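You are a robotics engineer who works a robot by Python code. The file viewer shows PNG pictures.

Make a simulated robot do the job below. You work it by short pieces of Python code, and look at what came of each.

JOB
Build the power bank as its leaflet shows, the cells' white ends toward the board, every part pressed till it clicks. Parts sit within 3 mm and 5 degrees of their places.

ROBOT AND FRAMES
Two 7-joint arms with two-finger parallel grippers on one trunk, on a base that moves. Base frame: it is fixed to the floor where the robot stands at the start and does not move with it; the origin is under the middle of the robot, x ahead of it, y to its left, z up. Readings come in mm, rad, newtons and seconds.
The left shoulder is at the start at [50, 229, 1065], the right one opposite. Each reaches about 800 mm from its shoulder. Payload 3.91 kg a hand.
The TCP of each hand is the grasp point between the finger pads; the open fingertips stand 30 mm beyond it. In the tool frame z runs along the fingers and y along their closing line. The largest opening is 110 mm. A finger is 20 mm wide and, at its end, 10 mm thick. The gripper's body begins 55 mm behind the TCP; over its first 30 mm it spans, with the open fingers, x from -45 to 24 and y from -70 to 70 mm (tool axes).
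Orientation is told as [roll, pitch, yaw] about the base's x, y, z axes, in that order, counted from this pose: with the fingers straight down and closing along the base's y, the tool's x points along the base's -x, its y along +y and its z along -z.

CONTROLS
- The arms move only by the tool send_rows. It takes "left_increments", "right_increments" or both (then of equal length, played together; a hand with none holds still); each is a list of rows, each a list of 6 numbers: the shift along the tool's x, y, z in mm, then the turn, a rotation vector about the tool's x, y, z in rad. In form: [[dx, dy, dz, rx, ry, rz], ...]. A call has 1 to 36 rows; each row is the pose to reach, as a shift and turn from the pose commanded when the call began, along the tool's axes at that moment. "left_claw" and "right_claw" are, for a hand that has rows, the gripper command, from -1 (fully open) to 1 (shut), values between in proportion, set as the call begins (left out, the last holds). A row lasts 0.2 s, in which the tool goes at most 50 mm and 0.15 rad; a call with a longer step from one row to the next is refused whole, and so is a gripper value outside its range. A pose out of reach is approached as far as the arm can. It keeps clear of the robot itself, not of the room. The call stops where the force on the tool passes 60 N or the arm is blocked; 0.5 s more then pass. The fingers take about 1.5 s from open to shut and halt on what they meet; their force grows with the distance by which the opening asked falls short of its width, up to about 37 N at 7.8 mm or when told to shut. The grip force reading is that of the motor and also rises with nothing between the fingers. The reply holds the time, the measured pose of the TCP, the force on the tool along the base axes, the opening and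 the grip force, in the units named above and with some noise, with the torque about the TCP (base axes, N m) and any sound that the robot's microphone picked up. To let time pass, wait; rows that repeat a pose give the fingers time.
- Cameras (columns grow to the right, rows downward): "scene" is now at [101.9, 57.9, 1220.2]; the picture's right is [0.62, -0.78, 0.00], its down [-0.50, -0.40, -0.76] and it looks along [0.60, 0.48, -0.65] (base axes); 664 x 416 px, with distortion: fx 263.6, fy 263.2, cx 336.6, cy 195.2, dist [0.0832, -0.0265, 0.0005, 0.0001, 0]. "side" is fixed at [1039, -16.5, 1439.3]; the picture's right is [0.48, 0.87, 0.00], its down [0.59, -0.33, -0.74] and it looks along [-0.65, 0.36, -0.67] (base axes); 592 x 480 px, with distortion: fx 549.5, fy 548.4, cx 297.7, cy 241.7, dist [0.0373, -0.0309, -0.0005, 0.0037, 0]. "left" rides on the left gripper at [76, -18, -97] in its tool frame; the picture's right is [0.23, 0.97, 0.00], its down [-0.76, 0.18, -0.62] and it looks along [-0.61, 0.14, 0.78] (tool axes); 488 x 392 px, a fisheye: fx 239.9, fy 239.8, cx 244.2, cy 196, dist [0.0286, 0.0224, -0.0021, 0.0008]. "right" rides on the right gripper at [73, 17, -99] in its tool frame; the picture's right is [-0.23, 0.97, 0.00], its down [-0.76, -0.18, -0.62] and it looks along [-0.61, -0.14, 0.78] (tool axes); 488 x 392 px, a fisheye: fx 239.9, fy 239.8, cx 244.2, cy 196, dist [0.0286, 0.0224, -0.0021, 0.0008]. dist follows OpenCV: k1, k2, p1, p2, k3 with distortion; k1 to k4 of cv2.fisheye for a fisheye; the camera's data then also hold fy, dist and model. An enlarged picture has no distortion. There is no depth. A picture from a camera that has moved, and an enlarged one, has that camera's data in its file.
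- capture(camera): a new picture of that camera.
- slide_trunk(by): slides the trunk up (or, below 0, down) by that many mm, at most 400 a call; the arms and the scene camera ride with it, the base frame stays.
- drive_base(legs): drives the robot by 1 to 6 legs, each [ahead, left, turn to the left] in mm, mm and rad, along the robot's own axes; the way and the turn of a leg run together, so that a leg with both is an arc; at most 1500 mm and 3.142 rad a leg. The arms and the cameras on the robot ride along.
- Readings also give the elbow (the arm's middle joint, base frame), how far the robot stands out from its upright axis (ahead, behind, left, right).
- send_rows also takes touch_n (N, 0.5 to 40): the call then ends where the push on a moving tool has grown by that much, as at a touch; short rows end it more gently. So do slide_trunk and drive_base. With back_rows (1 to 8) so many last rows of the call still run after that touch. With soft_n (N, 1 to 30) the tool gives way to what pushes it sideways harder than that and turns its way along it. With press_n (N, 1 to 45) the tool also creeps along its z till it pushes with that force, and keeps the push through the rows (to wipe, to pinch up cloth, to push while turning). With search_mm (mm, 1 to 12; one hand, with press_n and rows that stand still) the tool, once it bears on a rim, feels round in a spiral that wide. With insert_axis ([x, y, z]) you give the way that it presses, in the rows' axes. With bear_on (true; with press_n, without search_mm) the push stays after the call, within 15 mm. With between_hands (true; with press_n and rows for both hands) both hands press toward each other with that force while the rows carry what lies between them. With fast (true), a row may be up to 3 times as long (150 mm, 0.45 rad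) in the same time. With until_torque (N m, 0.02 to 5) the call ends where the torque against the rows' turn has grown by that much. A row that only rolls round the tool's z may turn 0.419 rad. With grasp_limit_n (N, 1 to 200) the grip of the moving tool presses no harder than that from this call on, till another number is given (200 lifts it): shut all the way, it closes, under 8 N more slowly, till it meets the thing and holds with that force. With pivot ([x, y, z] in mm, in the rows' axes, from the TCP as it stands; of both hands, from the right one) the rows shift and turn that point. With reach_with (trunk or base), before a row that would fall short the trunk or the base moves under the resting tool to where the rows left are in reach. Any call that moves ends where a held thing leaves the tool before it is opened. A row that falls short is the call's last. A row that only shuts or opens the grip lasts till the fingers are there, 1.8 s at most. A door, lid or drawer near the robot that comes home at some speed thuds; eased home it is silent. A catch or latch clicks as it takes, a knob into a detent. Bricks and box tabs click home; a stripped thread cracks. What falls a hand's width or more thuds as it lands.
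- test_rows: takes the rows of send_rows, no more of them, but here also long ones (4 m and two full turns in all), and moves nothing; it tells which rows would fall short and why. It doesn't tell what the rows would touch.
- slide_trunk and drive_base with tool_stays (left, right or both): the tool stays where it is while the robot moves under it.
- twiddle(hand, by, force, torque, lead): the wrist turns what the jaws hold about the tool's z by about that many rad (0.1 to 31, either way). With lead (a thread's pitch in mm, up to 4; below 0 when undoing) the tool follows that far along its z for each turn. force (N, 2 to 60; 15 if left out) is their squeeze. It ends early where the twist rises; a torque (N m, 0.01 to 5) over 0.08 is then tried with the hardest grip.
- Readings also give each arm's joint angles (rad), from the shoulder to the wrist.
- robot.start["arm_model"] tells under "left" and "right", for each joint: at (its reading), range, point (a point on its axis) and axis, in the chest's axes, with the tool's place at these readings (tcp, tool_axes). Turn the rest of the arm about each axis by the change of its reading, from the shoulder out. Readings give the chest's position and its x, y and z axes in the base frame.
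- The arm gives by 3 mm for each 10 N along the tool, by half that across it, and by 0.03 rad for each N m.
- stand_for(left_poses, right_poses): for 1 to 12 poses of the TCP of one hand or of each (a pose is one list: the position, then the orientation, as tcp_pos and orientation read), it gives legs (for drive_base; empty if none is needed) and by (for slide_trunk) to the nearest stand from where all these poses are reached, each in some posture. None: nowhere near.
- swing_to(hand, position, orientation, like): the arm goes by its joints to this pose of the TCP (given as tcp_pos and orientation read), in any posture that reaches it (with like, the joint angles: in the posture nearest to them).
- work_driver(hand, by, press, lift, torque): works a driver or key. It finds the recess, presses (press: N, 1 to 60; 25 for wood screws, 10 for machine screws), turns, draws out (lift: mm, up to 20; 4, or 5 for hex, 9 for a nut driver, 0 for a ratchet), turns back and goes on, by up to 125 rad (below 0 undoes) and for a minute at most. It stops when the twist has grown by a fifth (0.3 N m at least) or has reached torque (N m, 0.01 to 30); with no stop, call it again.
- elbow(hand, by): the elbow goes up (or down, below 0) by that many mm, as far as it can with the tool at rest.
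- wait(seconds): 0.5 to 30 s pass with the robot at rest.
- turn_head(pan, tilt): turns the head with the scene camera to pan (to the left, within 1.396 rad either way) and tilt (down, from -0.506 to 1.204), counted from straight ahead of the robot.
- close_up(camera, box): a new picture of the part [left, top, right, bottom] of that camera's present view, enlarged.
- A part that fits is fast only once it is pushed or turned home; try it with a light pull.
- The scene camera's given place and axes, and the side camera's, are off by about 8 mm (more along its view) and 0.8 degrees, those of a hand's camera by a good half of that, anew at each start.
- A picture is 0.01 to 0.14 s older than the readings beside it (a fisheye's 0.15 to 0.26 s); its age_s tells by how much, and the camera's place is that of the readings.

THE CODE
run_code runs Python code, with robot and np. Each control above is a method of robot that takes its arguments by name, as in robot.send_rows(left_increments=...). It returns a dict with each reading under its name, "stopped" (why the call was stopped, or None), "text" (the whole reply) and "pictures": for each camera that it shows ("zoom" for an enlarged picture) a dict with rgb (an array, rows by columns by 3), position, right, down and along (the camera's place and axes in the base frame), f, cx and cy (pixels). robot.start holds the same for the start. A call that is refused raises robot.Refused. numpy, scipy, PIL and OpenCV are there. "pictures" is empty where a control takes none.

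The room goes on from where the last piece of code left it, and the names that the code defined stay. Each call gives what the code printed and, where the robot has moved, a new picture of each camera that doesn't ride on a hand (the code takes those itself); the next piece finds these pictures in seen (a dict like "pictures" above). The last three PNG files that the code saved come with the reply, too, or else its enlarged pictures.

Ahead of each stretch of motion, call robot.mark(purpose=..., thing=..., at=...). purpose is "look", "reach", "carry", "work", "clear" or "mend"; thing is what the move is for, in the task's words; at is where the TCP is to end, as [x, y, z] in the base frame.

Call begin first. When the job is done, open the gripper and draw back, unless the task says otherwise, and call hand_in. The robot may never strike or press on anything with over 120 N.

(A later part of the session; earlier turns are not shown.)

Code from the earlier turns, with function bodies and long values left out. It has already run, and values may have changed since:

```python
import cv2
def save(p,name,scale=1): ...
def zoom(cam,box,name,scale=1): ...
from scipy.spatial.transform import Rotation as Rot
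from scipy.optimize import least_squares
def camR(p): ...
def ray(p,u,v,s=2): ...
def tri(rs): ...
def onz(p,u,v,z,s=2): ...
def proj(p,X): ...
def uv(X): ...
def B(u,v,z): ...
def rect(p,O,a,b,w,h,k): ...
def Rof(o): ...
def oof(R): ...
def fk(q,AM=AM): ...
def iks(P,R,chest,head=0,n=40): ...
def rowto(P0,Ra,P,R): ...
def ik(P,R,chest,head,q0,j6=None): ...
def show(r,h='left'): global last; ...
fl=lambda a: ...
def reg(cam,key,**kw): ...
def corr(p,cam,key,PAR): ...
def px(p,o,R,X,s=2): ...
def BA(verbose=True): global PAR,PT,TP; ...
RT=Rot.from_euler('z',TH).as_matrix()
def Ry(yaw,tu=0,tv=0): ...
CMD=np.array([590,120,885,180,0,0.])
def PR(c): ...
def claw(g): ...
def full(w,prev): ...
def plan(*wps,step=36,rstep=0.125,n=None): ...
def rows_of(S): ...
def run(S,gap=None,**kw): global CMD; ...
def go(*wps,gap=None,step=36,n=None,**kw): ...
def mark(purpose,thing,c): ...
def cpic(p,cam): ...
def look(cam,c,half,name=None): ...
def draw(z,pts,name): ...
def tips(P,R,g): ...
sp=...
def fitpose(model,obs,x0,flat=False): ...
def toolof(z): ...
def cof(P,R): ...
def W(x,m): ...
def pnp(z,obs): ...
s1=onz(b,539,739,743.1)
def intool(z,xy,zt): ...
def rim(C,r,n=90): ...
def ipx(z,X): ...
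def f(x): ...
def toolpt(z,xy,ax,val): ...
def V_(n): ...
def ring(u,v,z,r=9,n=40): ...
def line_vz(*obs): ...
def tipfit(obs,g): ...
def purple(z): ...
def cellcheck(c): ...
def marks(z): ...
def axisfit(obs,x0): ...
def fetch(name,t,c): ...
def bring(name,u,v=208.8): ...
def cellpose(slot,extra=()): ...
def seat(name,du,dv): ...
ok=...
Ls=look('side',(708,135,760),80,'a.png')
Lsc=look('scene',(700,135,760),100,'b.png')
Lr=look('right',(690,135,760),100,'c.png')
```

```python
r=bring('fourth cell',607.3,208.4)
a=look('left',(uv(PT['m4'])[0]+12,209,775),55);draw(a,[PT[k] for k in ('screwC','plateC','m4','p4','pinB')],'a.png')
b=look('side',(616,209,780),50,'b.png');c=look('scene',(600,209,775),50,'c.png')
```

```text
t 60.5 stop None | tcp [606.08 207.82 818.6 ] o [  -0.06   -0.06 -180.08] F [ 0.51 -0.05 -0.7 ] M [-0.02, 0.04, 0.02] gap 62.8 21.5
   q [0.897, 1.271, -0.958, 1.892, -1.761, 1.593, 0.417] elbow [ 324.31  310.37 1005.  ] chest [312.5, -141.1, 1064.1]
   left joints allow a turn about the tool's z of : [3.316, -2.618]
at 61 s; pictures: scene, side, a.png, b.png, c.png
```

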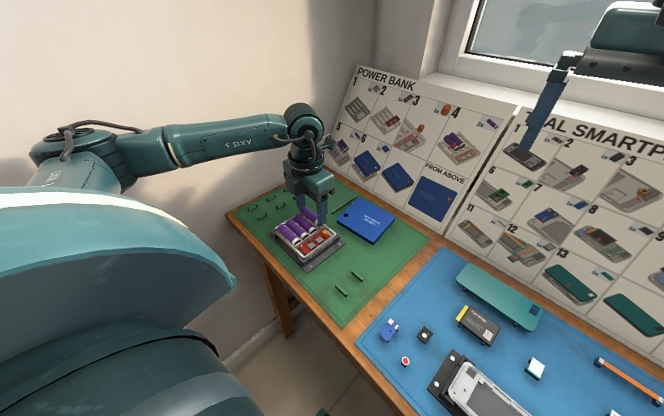

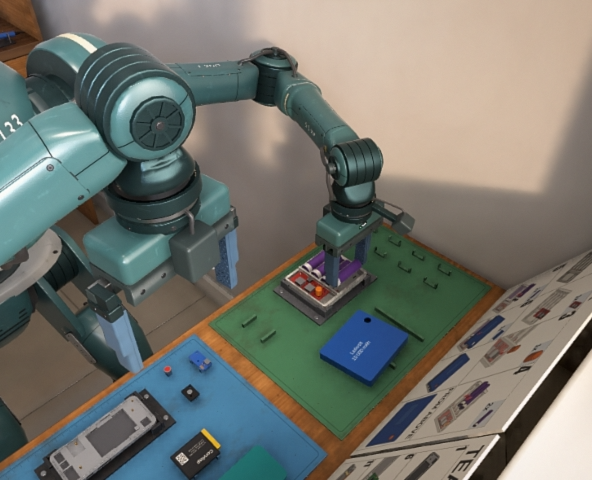

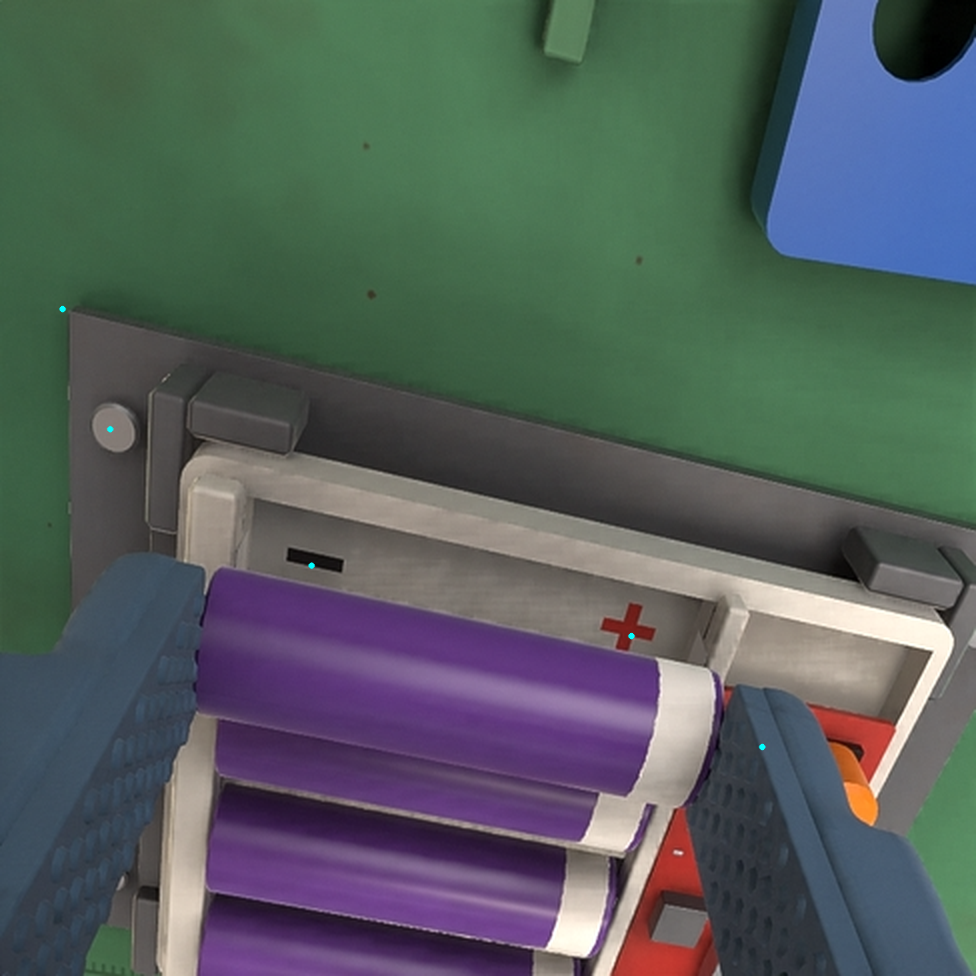

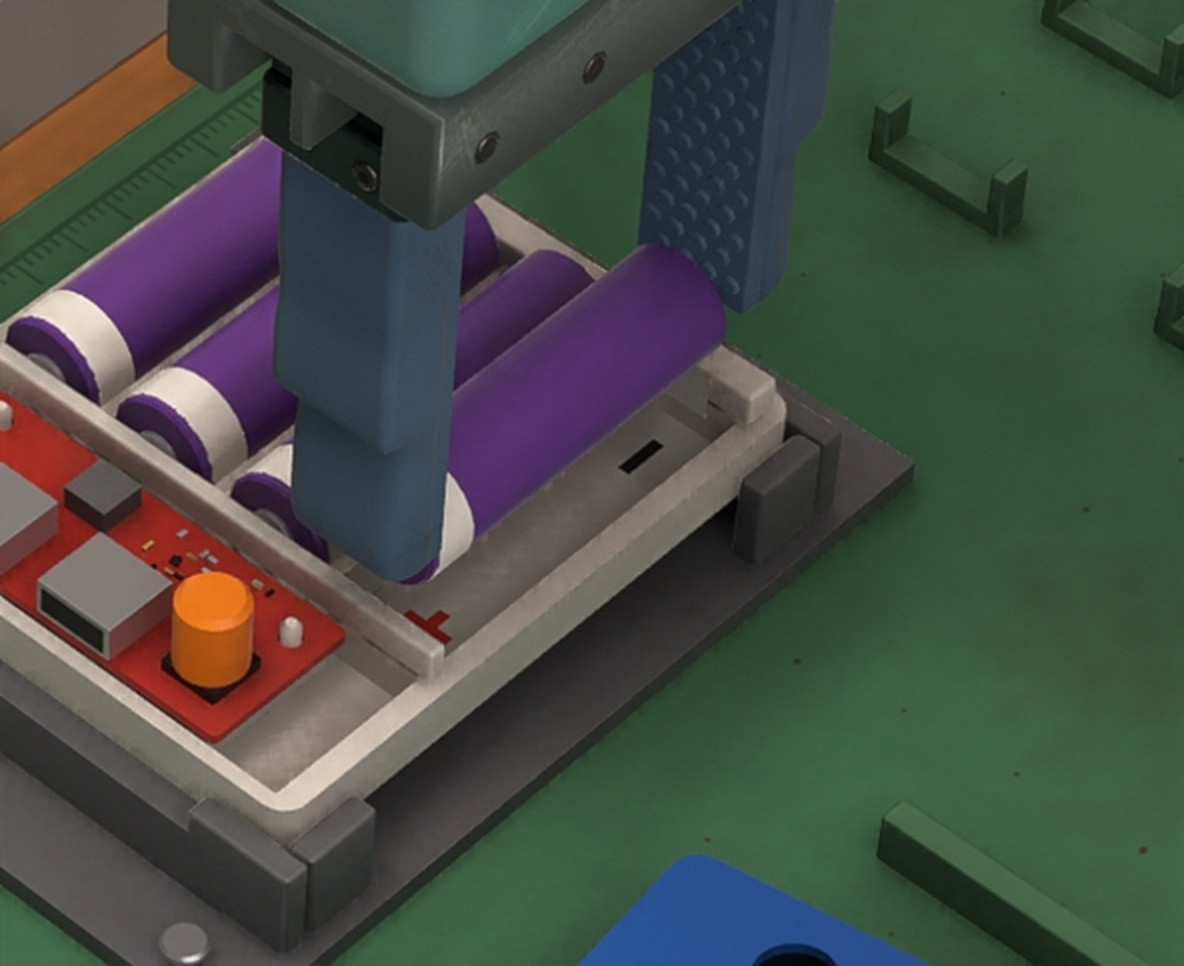

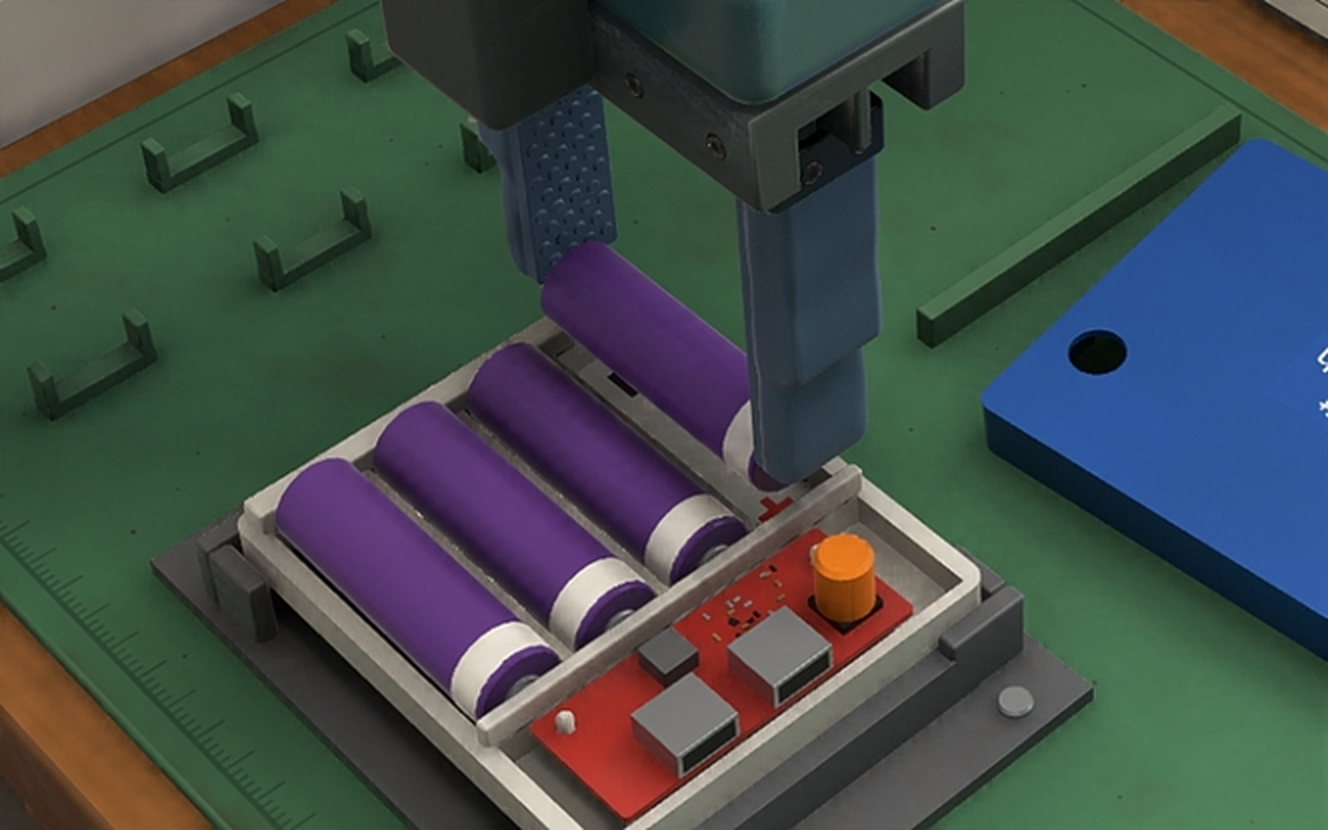

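```python
print(cellpose(4,[('screwC',(114,429)),('plateC',(70,311)),('inB',(932,651))]))
Ls2=Ls;Lsc2=pnp(Lsc,[('screwB',(385,712)),('plateB',(463,700)),(sp[0],(1021,592)),(sp[1],(1091,569)),(sp[2],(1220,756)),(sp[3],(1235,677)),(sp[8],(952,716)),(onz(Ls,955,111,743.2),(303,240))])
Lr2=pnp(Lr,[('screwB',(456,188)),(sp[8],(33,625)),(sp[9],(74,577)),(onz(Ls,955,111,743.2),(737,562)),(onz(Ls,544,101,743.2),(664,362)),(s1,(775,853))][:5])
def blue(z):
    o=np.array(z['rgb'],float);m=((o[...,2]>1.22*o[...,1])&(o[...,2]>1.5*o[...,0])).astype(np.uint8)
    m=cv2.morphologyEx(m,cv2.MORPH_OPEN,np.ones((3,3)));cs,_=cv2.findContours(m,cv2.RETR_EXTERNAL,cv2.CHAIN_APPROX_NONE);k=max(cs,key=cv2.contourArea)[:,0].astype(float)
    H,W_=m.shape;return k[(k[:,0]>1)&(k[:,1]>1)&(k[:,0]<W_-2)&(k[:,1]<H-2)][::6]
def rrect(w,l,r,z,n=7):
    return np.array([[sx*(w/2-r)+r*np.cos(t),sy*(l/2-r)+r*np.sin(t),z] for (sx,sy,t0) in ((1,1,0),(-1,1,1),(-1,-1,2),(1,-1,3)) for t in np.linspace(t0,t0+1,n)*np.pi/2])
def Wm(x,M): return (Rot.from_rotvec(np.radians([x[4],x[5],0])).apply(Rot.from_euler('z',x[3],degrees=True).apply(M))+x[:3])@RT.T
from scipy.spatial import ConvexHull
def hulld(q,pts):
    E=ConvexHull(q).equations;return (pts@E[:,:2].T+E[:,2]).max(1)
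VW=[(Ls2,blue(Ls2),(627,229)),(Lsc2,blue(Lsc2),(467,364)),(Lr2,blue(Lr2),(553,533))]
def f(x):
    w,l,h,r=x[6:10];M=Wm(x,np.vstack([rrect(w,l,r,0),rrect(w,l,r,-h)]));res=[]
    for z,k,hc in VW: res+=[hulld(proj(z,M),k)+0.5,3*(ipx(z,Wm(x,[x[10],x[11],0]))-hc)]
    return np.concatenate(res)
sol=least_squares(f,[708,133,762,5,0,-6,93,108,13,4,-22,42],loss='soft_l1');XL=sol.x;print(XL,np.sqrt(np.mean(sol.fun**2)))
print('bottom corners',[uv(Wm(XL,[sx*XL[6]/2,sy*XL[7]/2,-XL[8]])) for sx in(-1,1) for sy in (-1,1)])
print('rail end',uv(onz(Ls,930,793,743.2)),uv(onz(Ls,950,772,743.2)))
draw(Lsc2,list(Wm(XL,np.vstack([rrect(*XL[6:8],XL[9],0),rrect(*XL[6:8],XL[9],-XL[8])]))),'c.png')
```

```text
p4 [628.08 627.51] 24.6; m4 [314.54 559.78] 15.0; 
pnp [ 0.53  0.21  3.22 -0.33 -0.89 -2.43] 1.18
tool [606.03 209.33 822.3  179.87   0.12   0.05] [607.3 208.4 819.  179.9   0.    0. ]
cell u,z,slope [605.53 788.51  -0.01] -0.36 [-0.32 -0.36 -0.39 -0.49  0.32  0.42  0.38  0.54 -0.2 ] slot 606.6997341792988
(np.float64(1.167516930912484), np.float64(-0.4799641033530406))
pnp [ 1.15  0.57  0.64 -1.68  1.18  1.94] 0.79
pnp [-0.79  1.3  -1.43  1.27  0.97  3.88] 0.8
[708.76 133.13 762.13   5.67   0.61  -5.62  93.25 109.45  14.31   4.5  -21.97  42.59] 0.6347353308981317
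bottom corners [array([669.39,  74.25, 743.25]), array([658.58, 183.16, 743.35]), array([761.74,  83.41, 752.43]), array([750.92, 192.32, 752.53])]
rail end [765.57 138.34 743.2 ] [765.46 142.92 743.2 ]
at 61 s; pictures: a.png, b.png, c.png
```

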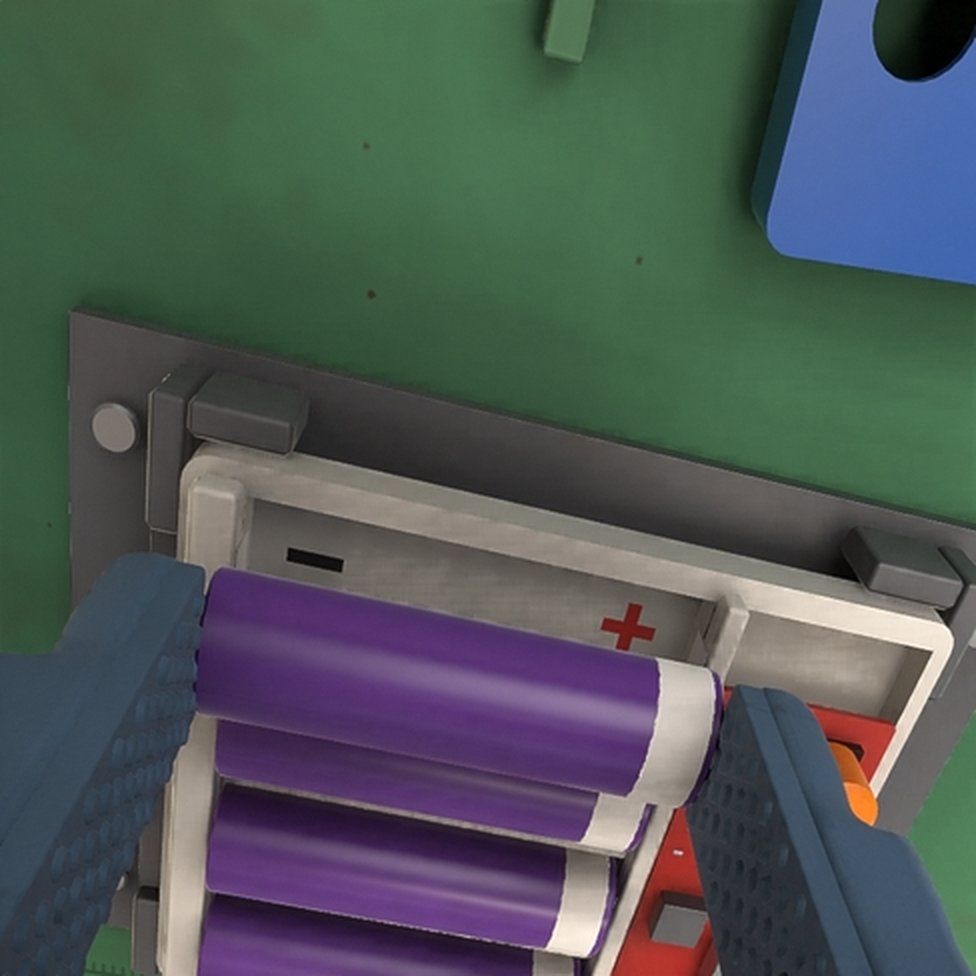

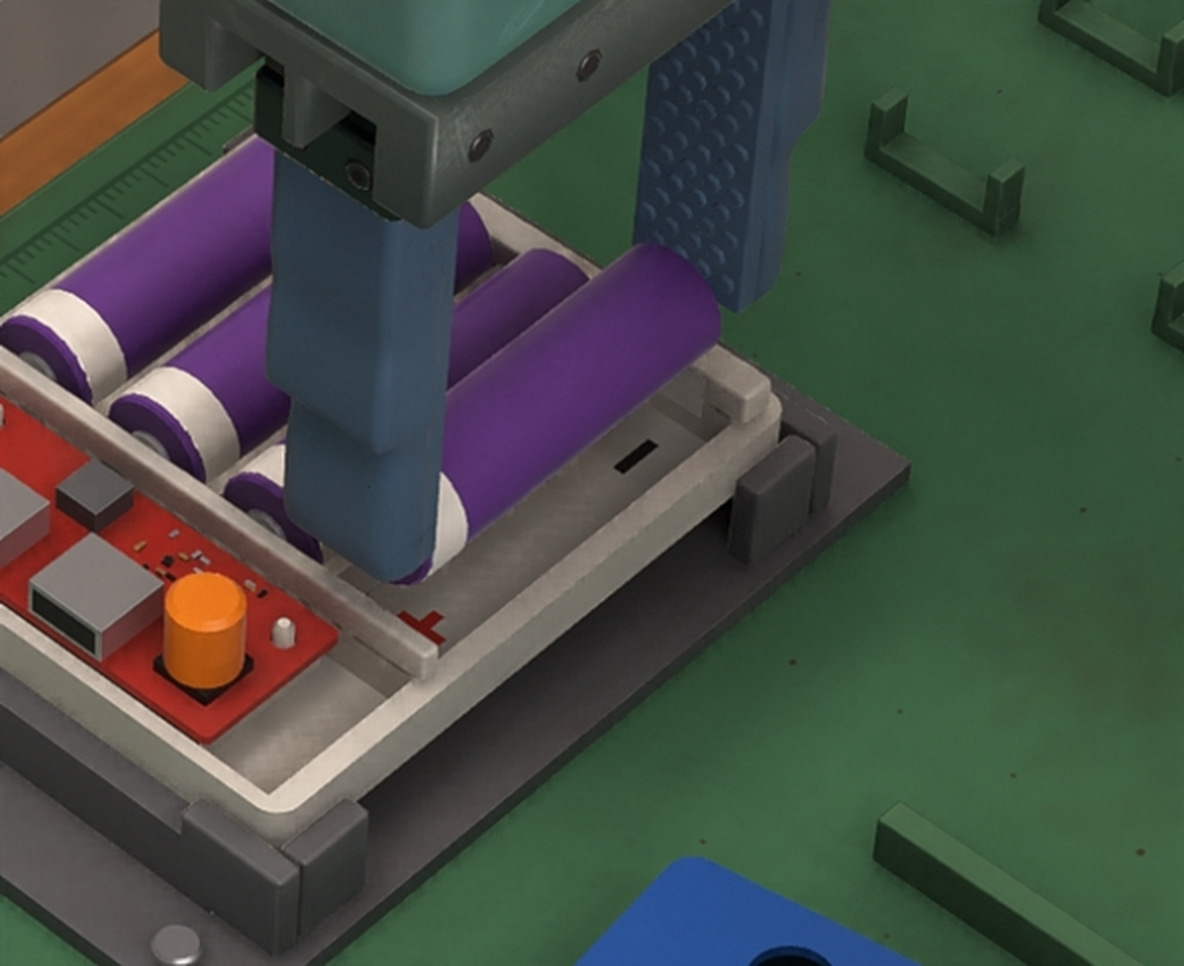

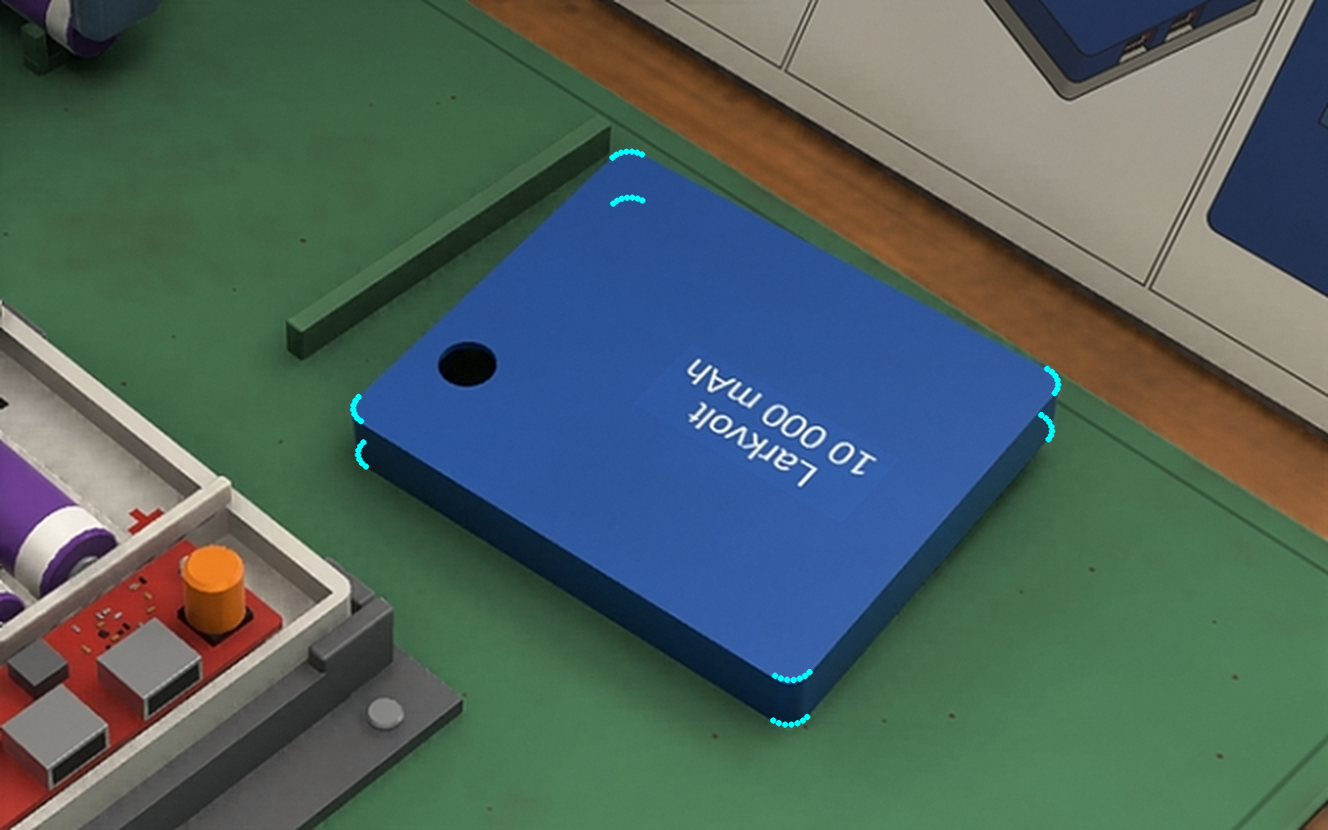

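```python
c2=pnp(c,[('screwB',(1016,700)),('plateD',(150,561)),('lidhole',(1098,352)),('plateB',(1095,687))])
tipfit([(b,1,-1,(742,314)),(c2,-1,-1,(539,284)),(c2,1,-1,(617,239))],62.8)
print('m4',uv(onz(b,641,457,761.45)),'cap',uv(tri([ray(b,213,599),ray(c2,846,555)])[0]))
axisfit([(b,(455,396)),(b,(640,249)),(b,(473,538)),(c2,(549,316)),(c2,(722,455)),(c2,(614,250)),(c2,(745,352))],[606,786,8.85,0])
```

```text
pnp [ 0.01  0.73 -0.63 -0.43 -1.    0.82] 0.35
tool [605.55 208.54 819.97] err [-1.75  0.14  0.97] rms 0.96
m4 [607.17 231.66 761.45] cap [595.95 151.71 783.98]
axis u,z,r,slope [604.75 785.94   8.78  -0.  ] -0.2485428366117514 [-0.34  0.09 -0.24  0.16  0.08  0.17  0.08]
at 61 s; pictures: none, as the robot has not moved
```

```python
ok=seat('fourth cell',1.8,-0.15);print(ok)
nl=Rot.from_rotvec(np.radians([XL[4],XL[5],0])).apply([0,0,1.])
G=np.r_[XL[:3]+nl*20,270+XL[3],XL[4:6]];H=G.copy();H[:3]+=nl*22+[1.2,-0.6,0];print(G,H)
if ok:
    mark('clear','fourth cell',(CMD[0],CMD[1],828))
    r=run([CMD+[0,0,dz,0,0,0] for dz in (1.5,1.5,10,26)],gap=74)
    S=plan((690,140,850,265,0.5,-4.5),H);S=np.vstack([S,S[-1:]]);t=robot.test_rows(left_increments=rows_of(S))['text'];print(t)
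    if 'every' in t:
        mark('reach','lid',G);r=run(S,gap=110)
a=look('left',(708,140,762),75,'a.png');b=look('side',(708,135,770),80,'b.png');c=look('scene',(650,160,770),125,'c.png')
```

```text
t 62.6 stop None | tcp [609.61 209.17 804.8 ] o [  -0.29   -0.06 -180.08] F [-2.34 -0.14  5.3 ] M [-0.01, 0.09, -0.04] gap 63.1 21.6
   q [0.874, 1.255, -0.972, 1.871, -1.787, 1.564, 0.41] elbow [ 325.88  313.56 1003.3 ] chest [312.2, -141.5, 1064.1]
   left joints allow a turn about the tool's z of : [3.316, -2.618]
   heard : snap
True
[706.8  132.92 782.03 275.67   0.61  -5.62] [705.85 132.09 803.92 275.67   0.61  -5.62]
t 63.9 stop None | tcp [610.02 208.43 827.  ] o [  -0.29   -0.06 -180.08] F [-0.53  0.68  0.3 ] M [-0.04, 0.0, 0.0] gap 74.2 0.0
   q [0.946, 1.267, -0.986, 1.885, -1.749, 1.611, 0.419] elbow [ 327.81  311.63 1009.3 ] chest [311.4, -141.2, 1065.8]
   left joints allow a turn about the tool's z of : [3.316, -2.618]
every row is in reach
t 67.5 stop None | tcp [707.23 131.35 802.2 ] o [  5.67   0.   -84.34] F [ 0.25 -0.91 -0.2 ] M [0.01, -0.01, 0.0] gap 110.0 0.0
   q [0.948, 0.874, -0.941, 1.686, -2.0, 1.651, 2.178] elbow [418.3  259.06 950.1 ] chest [311.4, -141.2, 1065.8]
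   left joints allow a turn about the tool's z of : [5.236, -0.873]
at 68 s; pictures: scene, side, a.png, b.png, c.png
```

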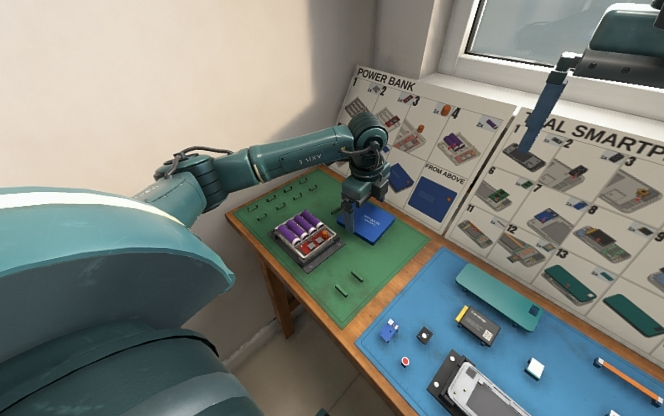

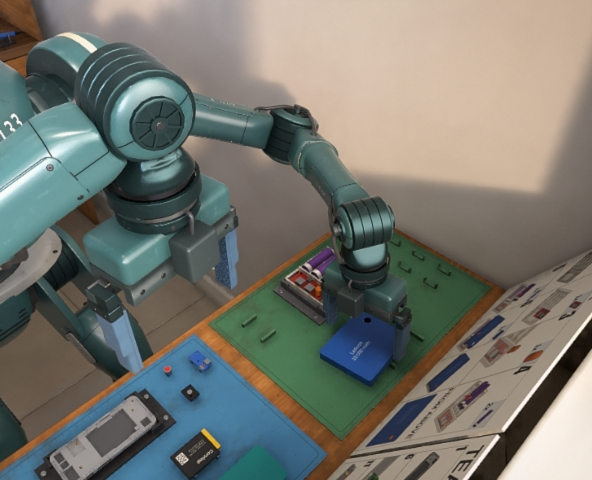

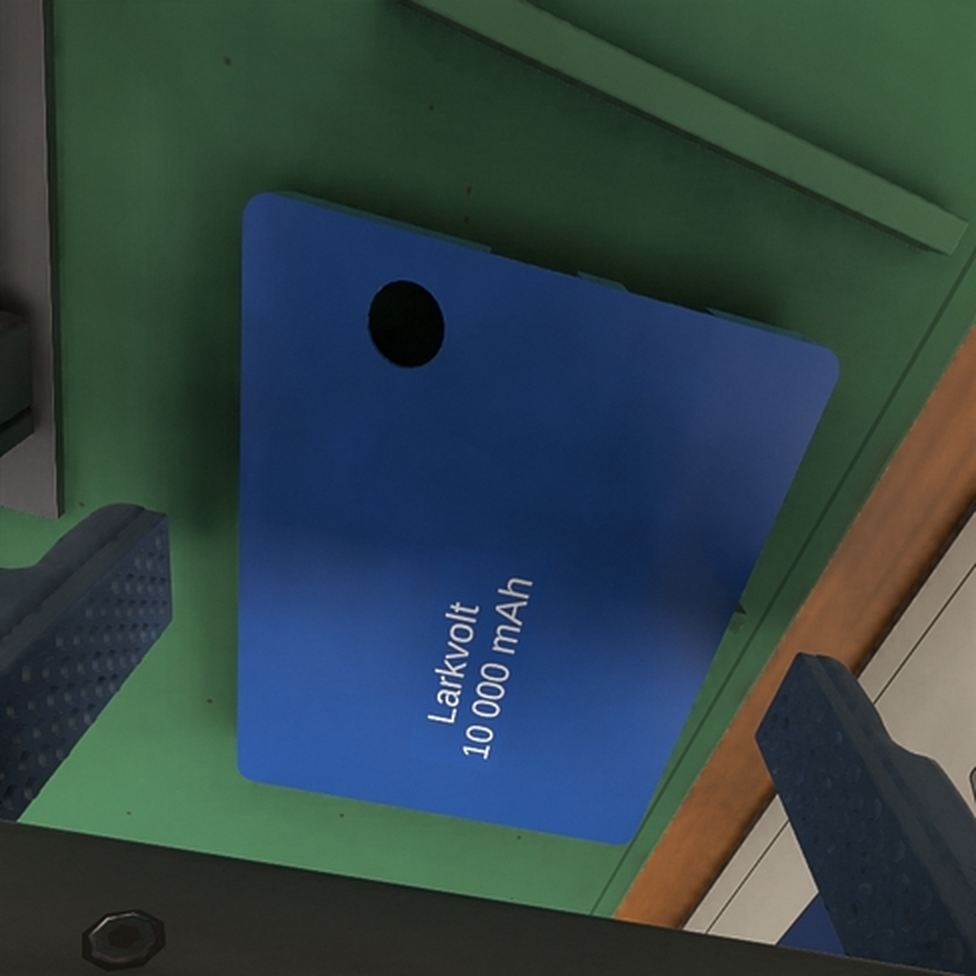

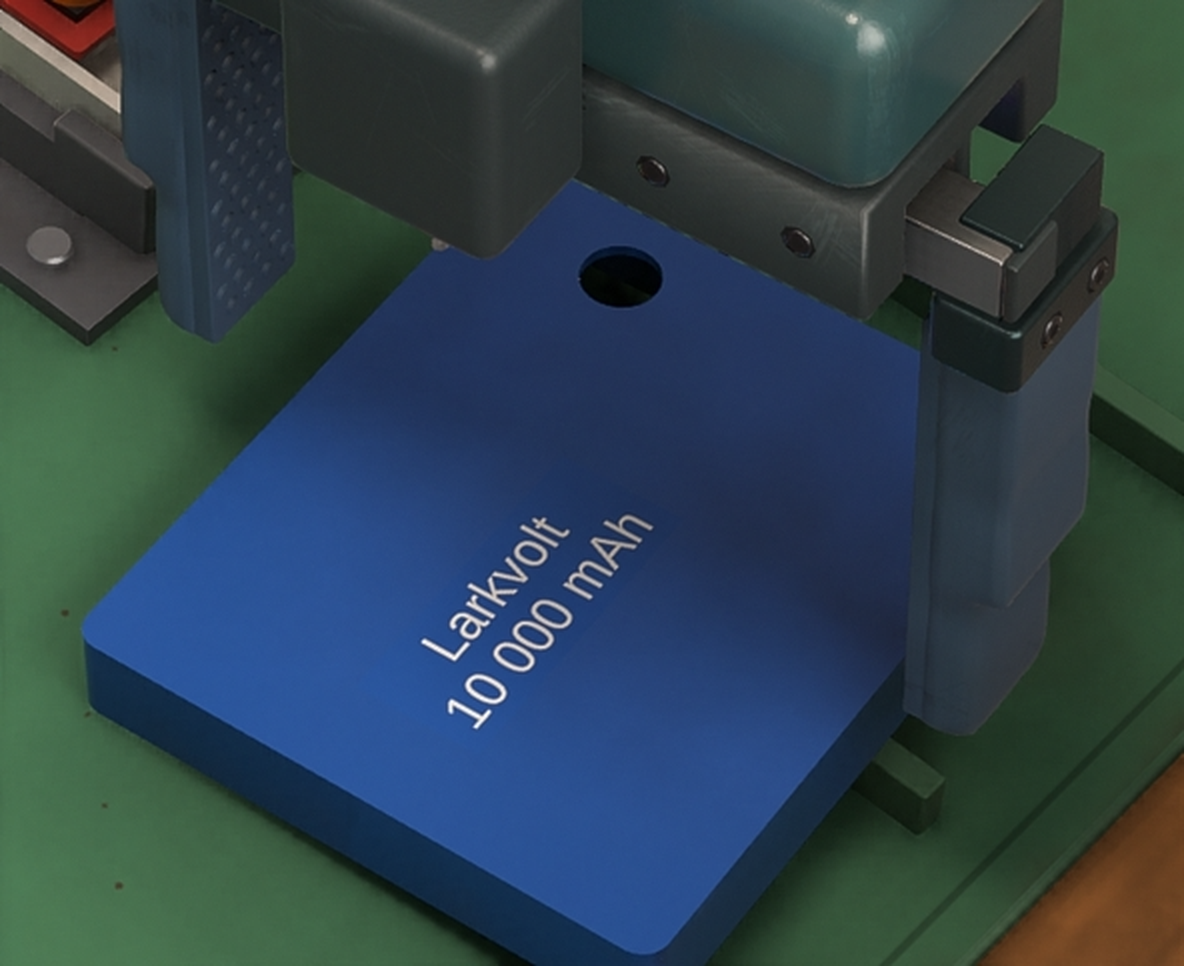

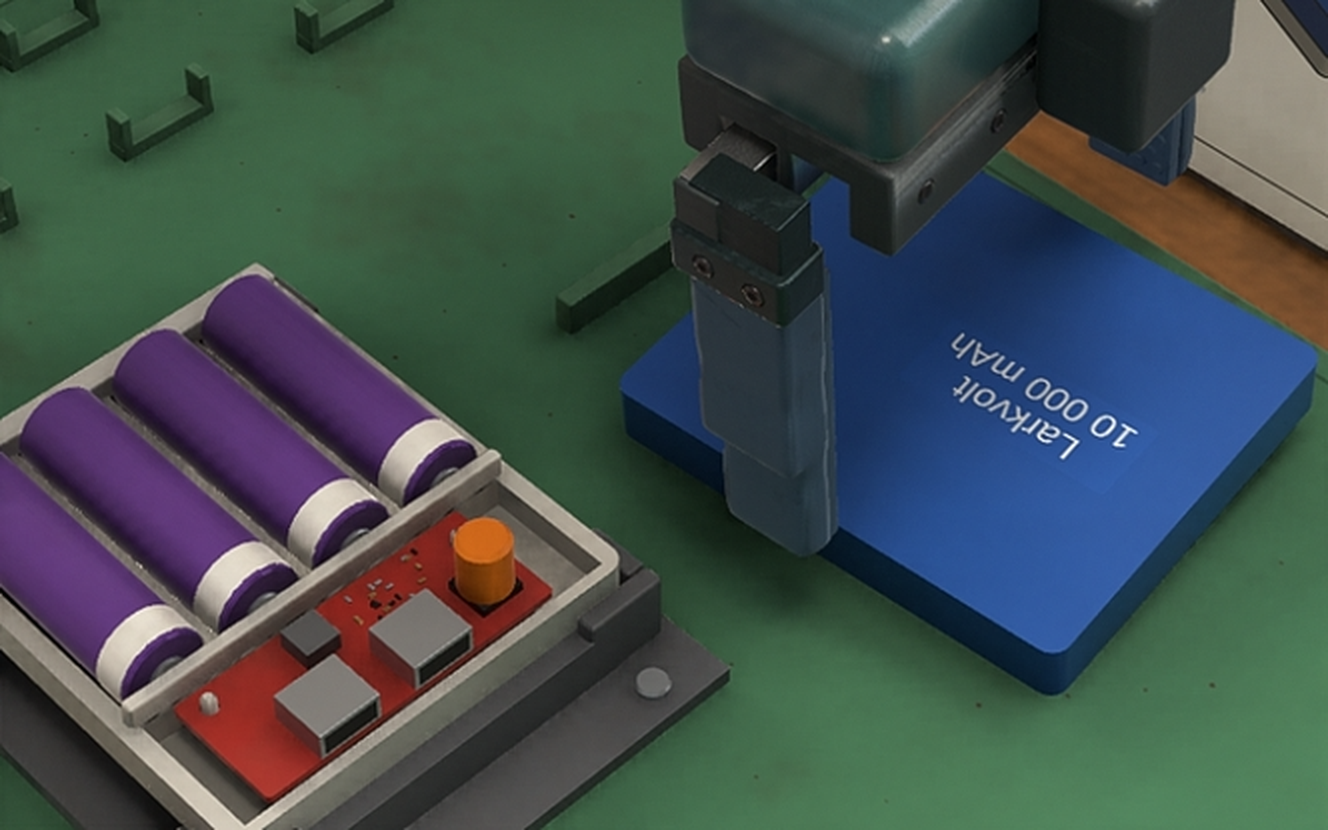

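```python
c2=pnp(c,[('screwB',(654,682)),('plateB',(730,667)),(sp[8],(1212,685)),(sp[0],(1281,563)),(onz(Ls,955,111,743.2),(572,216))])
err=tipfit([(b,-1,-1,(218,343)),(b,1,-1,(295,261)),(b,-1,1,(904,711)),(c2,-1,1,(1168,187)),(c2,1,1,(1089,143))],110)
print('hole',ipx(b,Wm(XL,[XL[10],XL[11],0])))
a2=pnp(a,[(Wm(XL,[XL[10],XL[11],0]),(406,325)),(onz(Ls,544,101,743.2),(227,61)),(onz(Ls,66,569,743.2),(209,701)),(sp[8],(342,815)),('plateB',(58,518))]);print(cof(*toolof(a2)),CMD)
Cs=look('scene',(573,195,770),50,'a.png');Rs=look('right',(580,195,770),70,'b.png');Ss=look('side',(560,195,770),50,'c.png')
```

```text
pnp [ 0.72  0.2   0.15 -1.15  0.16  2.26] 0.61
tool [705.59 132.72 804.07] err [-0.25  0.63  0.15] rms 1.64
hole [618.94 275.54]
pnp [-0.07  0.87  0.66  3.64  0.3   0.61] 1.1
[705.62 132.31 803.89 275.77   0.66  -5.65] [705.85 132.09 803.92 275.67   0.61  -5.62]
at 68 s; pictures: a.png, b.png, c.png
```

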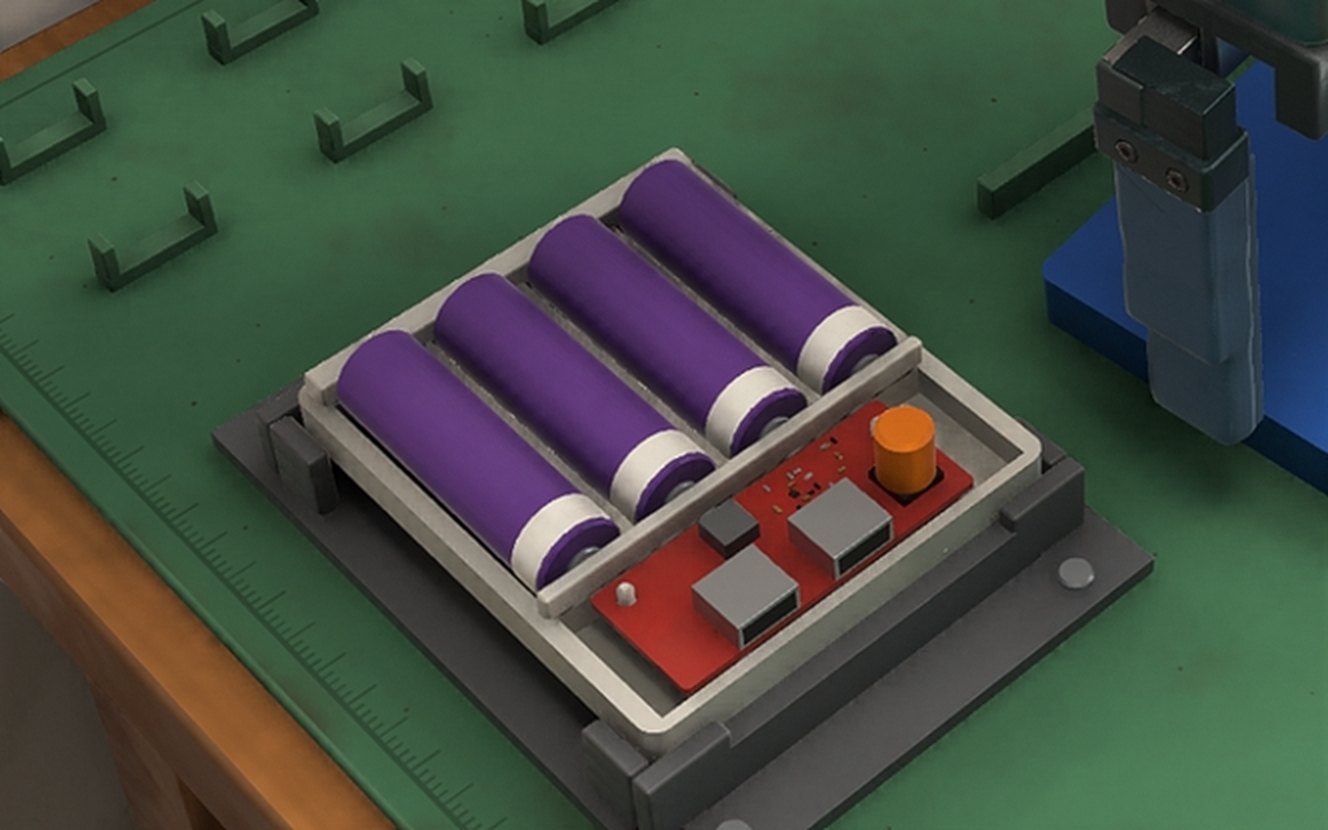

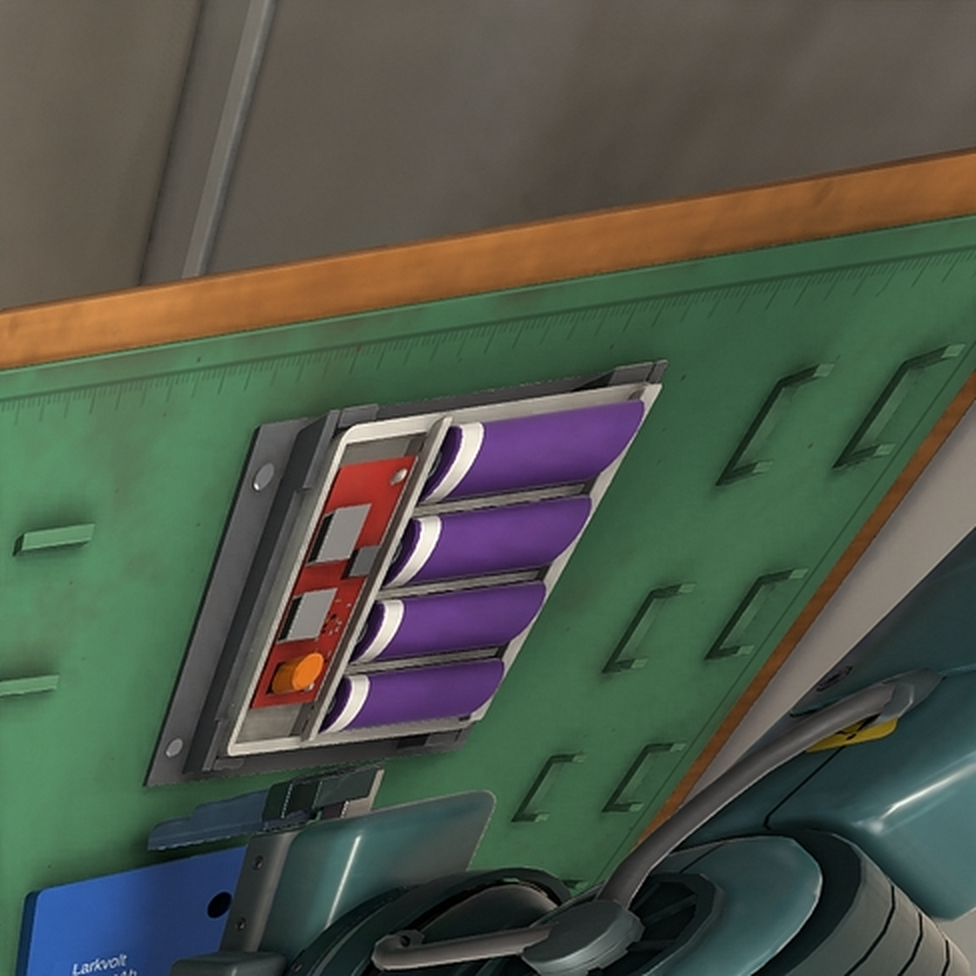

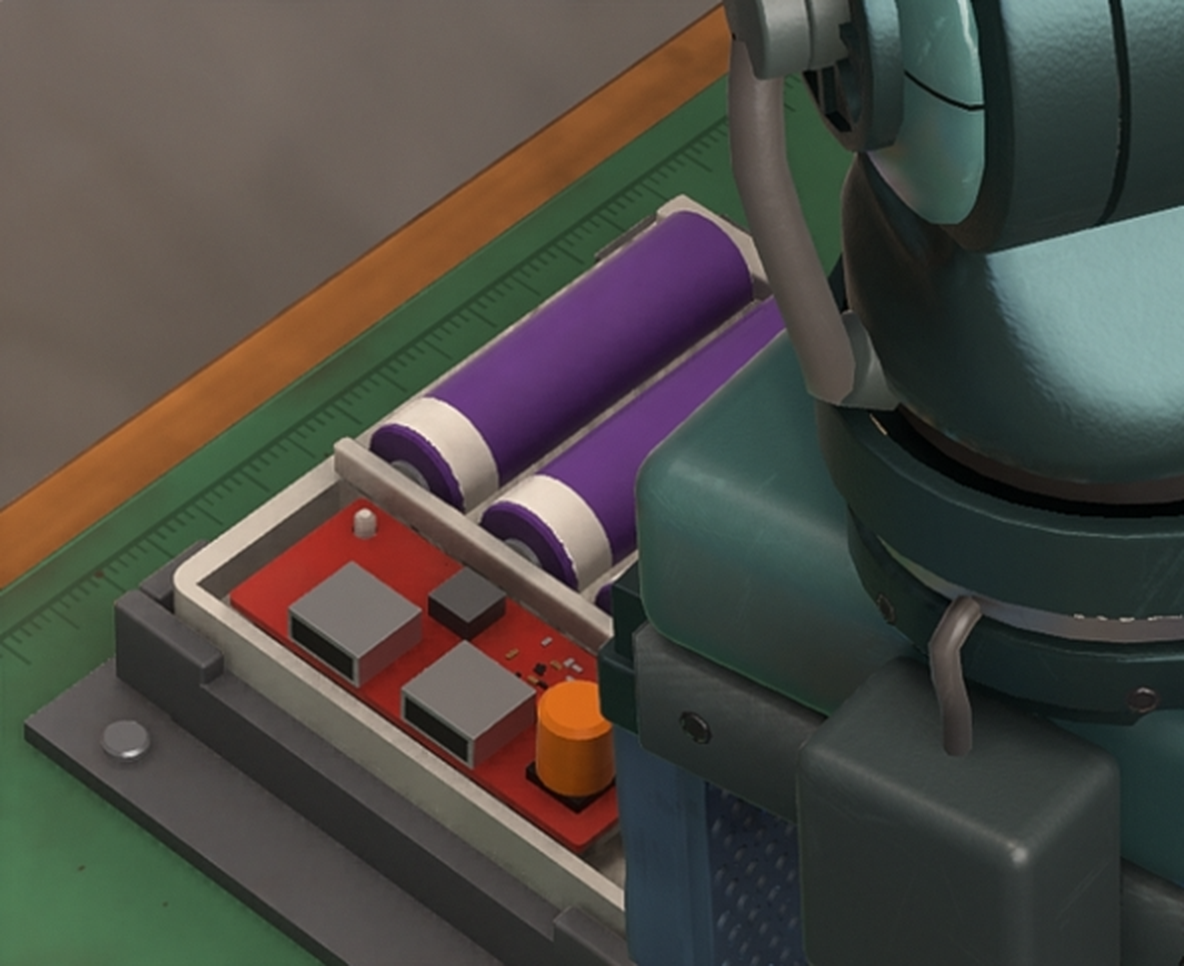

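```python
Cs2=pnp(Cs,[('screwB',(1077,572)),('plateB',(1155,559)),('plateD',(210,434)),(onz(Ls,955,111,743.2),(993,100))])
SH={}
for n,(p,q) in dict(pinA=((365,511),(625,585)),inA=((196,584),(658,718)),u1c=((289,611),(739,625)),u2b=((471,737),(893,516)),cap=((578,707),(905,426))).items():
    X,e=tri([ray(Ss,*p),ray(Cs2,*q)]);SH[n]=X;print(n,uv(X),e)
print('inB',uv(onz(Cs2,1023,451,SH['inA'][2])))
t=G.copy();t[:3]-=[-0.25,0.4,0.3]
mark('reach','lid',t);r=go(t,step=16)
b=look('side',(708,135,770),80,'b.png');k=blue(b);M=Wm(XL,np.vstack([rrect(*XL[6:8],XL[9],0),rrect(*XL[6:8],XL[9],-XL[8])]));dd=hulld(proj(b,M),k[(k[:,1]>300)&(k[:,0]<300)]);print(np.median(np.abs(dd)))
if np.median(np.abs(dd))<3 and np.linalg.norm(r['left_force'])<2.5:
    r=run([CMD]*5,gap=0,grasp_limit_n=30)
a=look('left',(708,140,762),75,'a.png');b=look('side',(708,135,770),80,'b.png')
```

```text
pnp [ 0.91  1.35 -1.12 -0.57  0.5   1.07] 0.64
pinA [542.17 165.95 773.25] [0.1, 0.1]
inA [531.08 143.27 767.22] [0.2, 0.2]
u1c [549.75 143.22 775.7 ] [0.4, 0.4]
u2b [584.64 142.96 776.3 ] [0.0, 0.0]
cap [595.91 151.97 783.99] [0.0, 0.0]
inB [617.05 143.79 767.22]
t 68.9 stop None | tcp [706.79 132.   780.1 ] o [  5.67   0.   -84.34] F [0.5  0.27 0.2 ] M [-0.03, 0.02, -0.03] gap 110.0 0.1
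   q [0.915, 0.866, -0.955, 1.66, -2.026, 1.602, 2.166] elbow [418.18 257.95 944.7 ] chest [311.3, -141.2, 1065.8]
   left joints allow a turn about the tool's z of : [5.236, -0.873]
0.5350807988138513
t 70.7 stop None | tcp [706.86 131.87 780.3 ] o [  5.67   0.   -84.34] F [ 0.1  -0.03 -0.3 ] M [0.01, 0.0, -0.04] gap 93.5 27.5
   q [0.915, 0.866, -0.955, 1.662, -2.026, 1.602, 2.166] elbow [418.18 257.95 944.7 ] chest [311.3, -141.2, 1065.8]
   left_mean force : [-0.1, 0.2, -0.1]
   right_mean force : [-0.11, -0.03, -0.02]
   left joints allow a turn about the tool's z of : [5.236, -0.873]
at 71 s; pictures: scene, side, a.png, b.png
```

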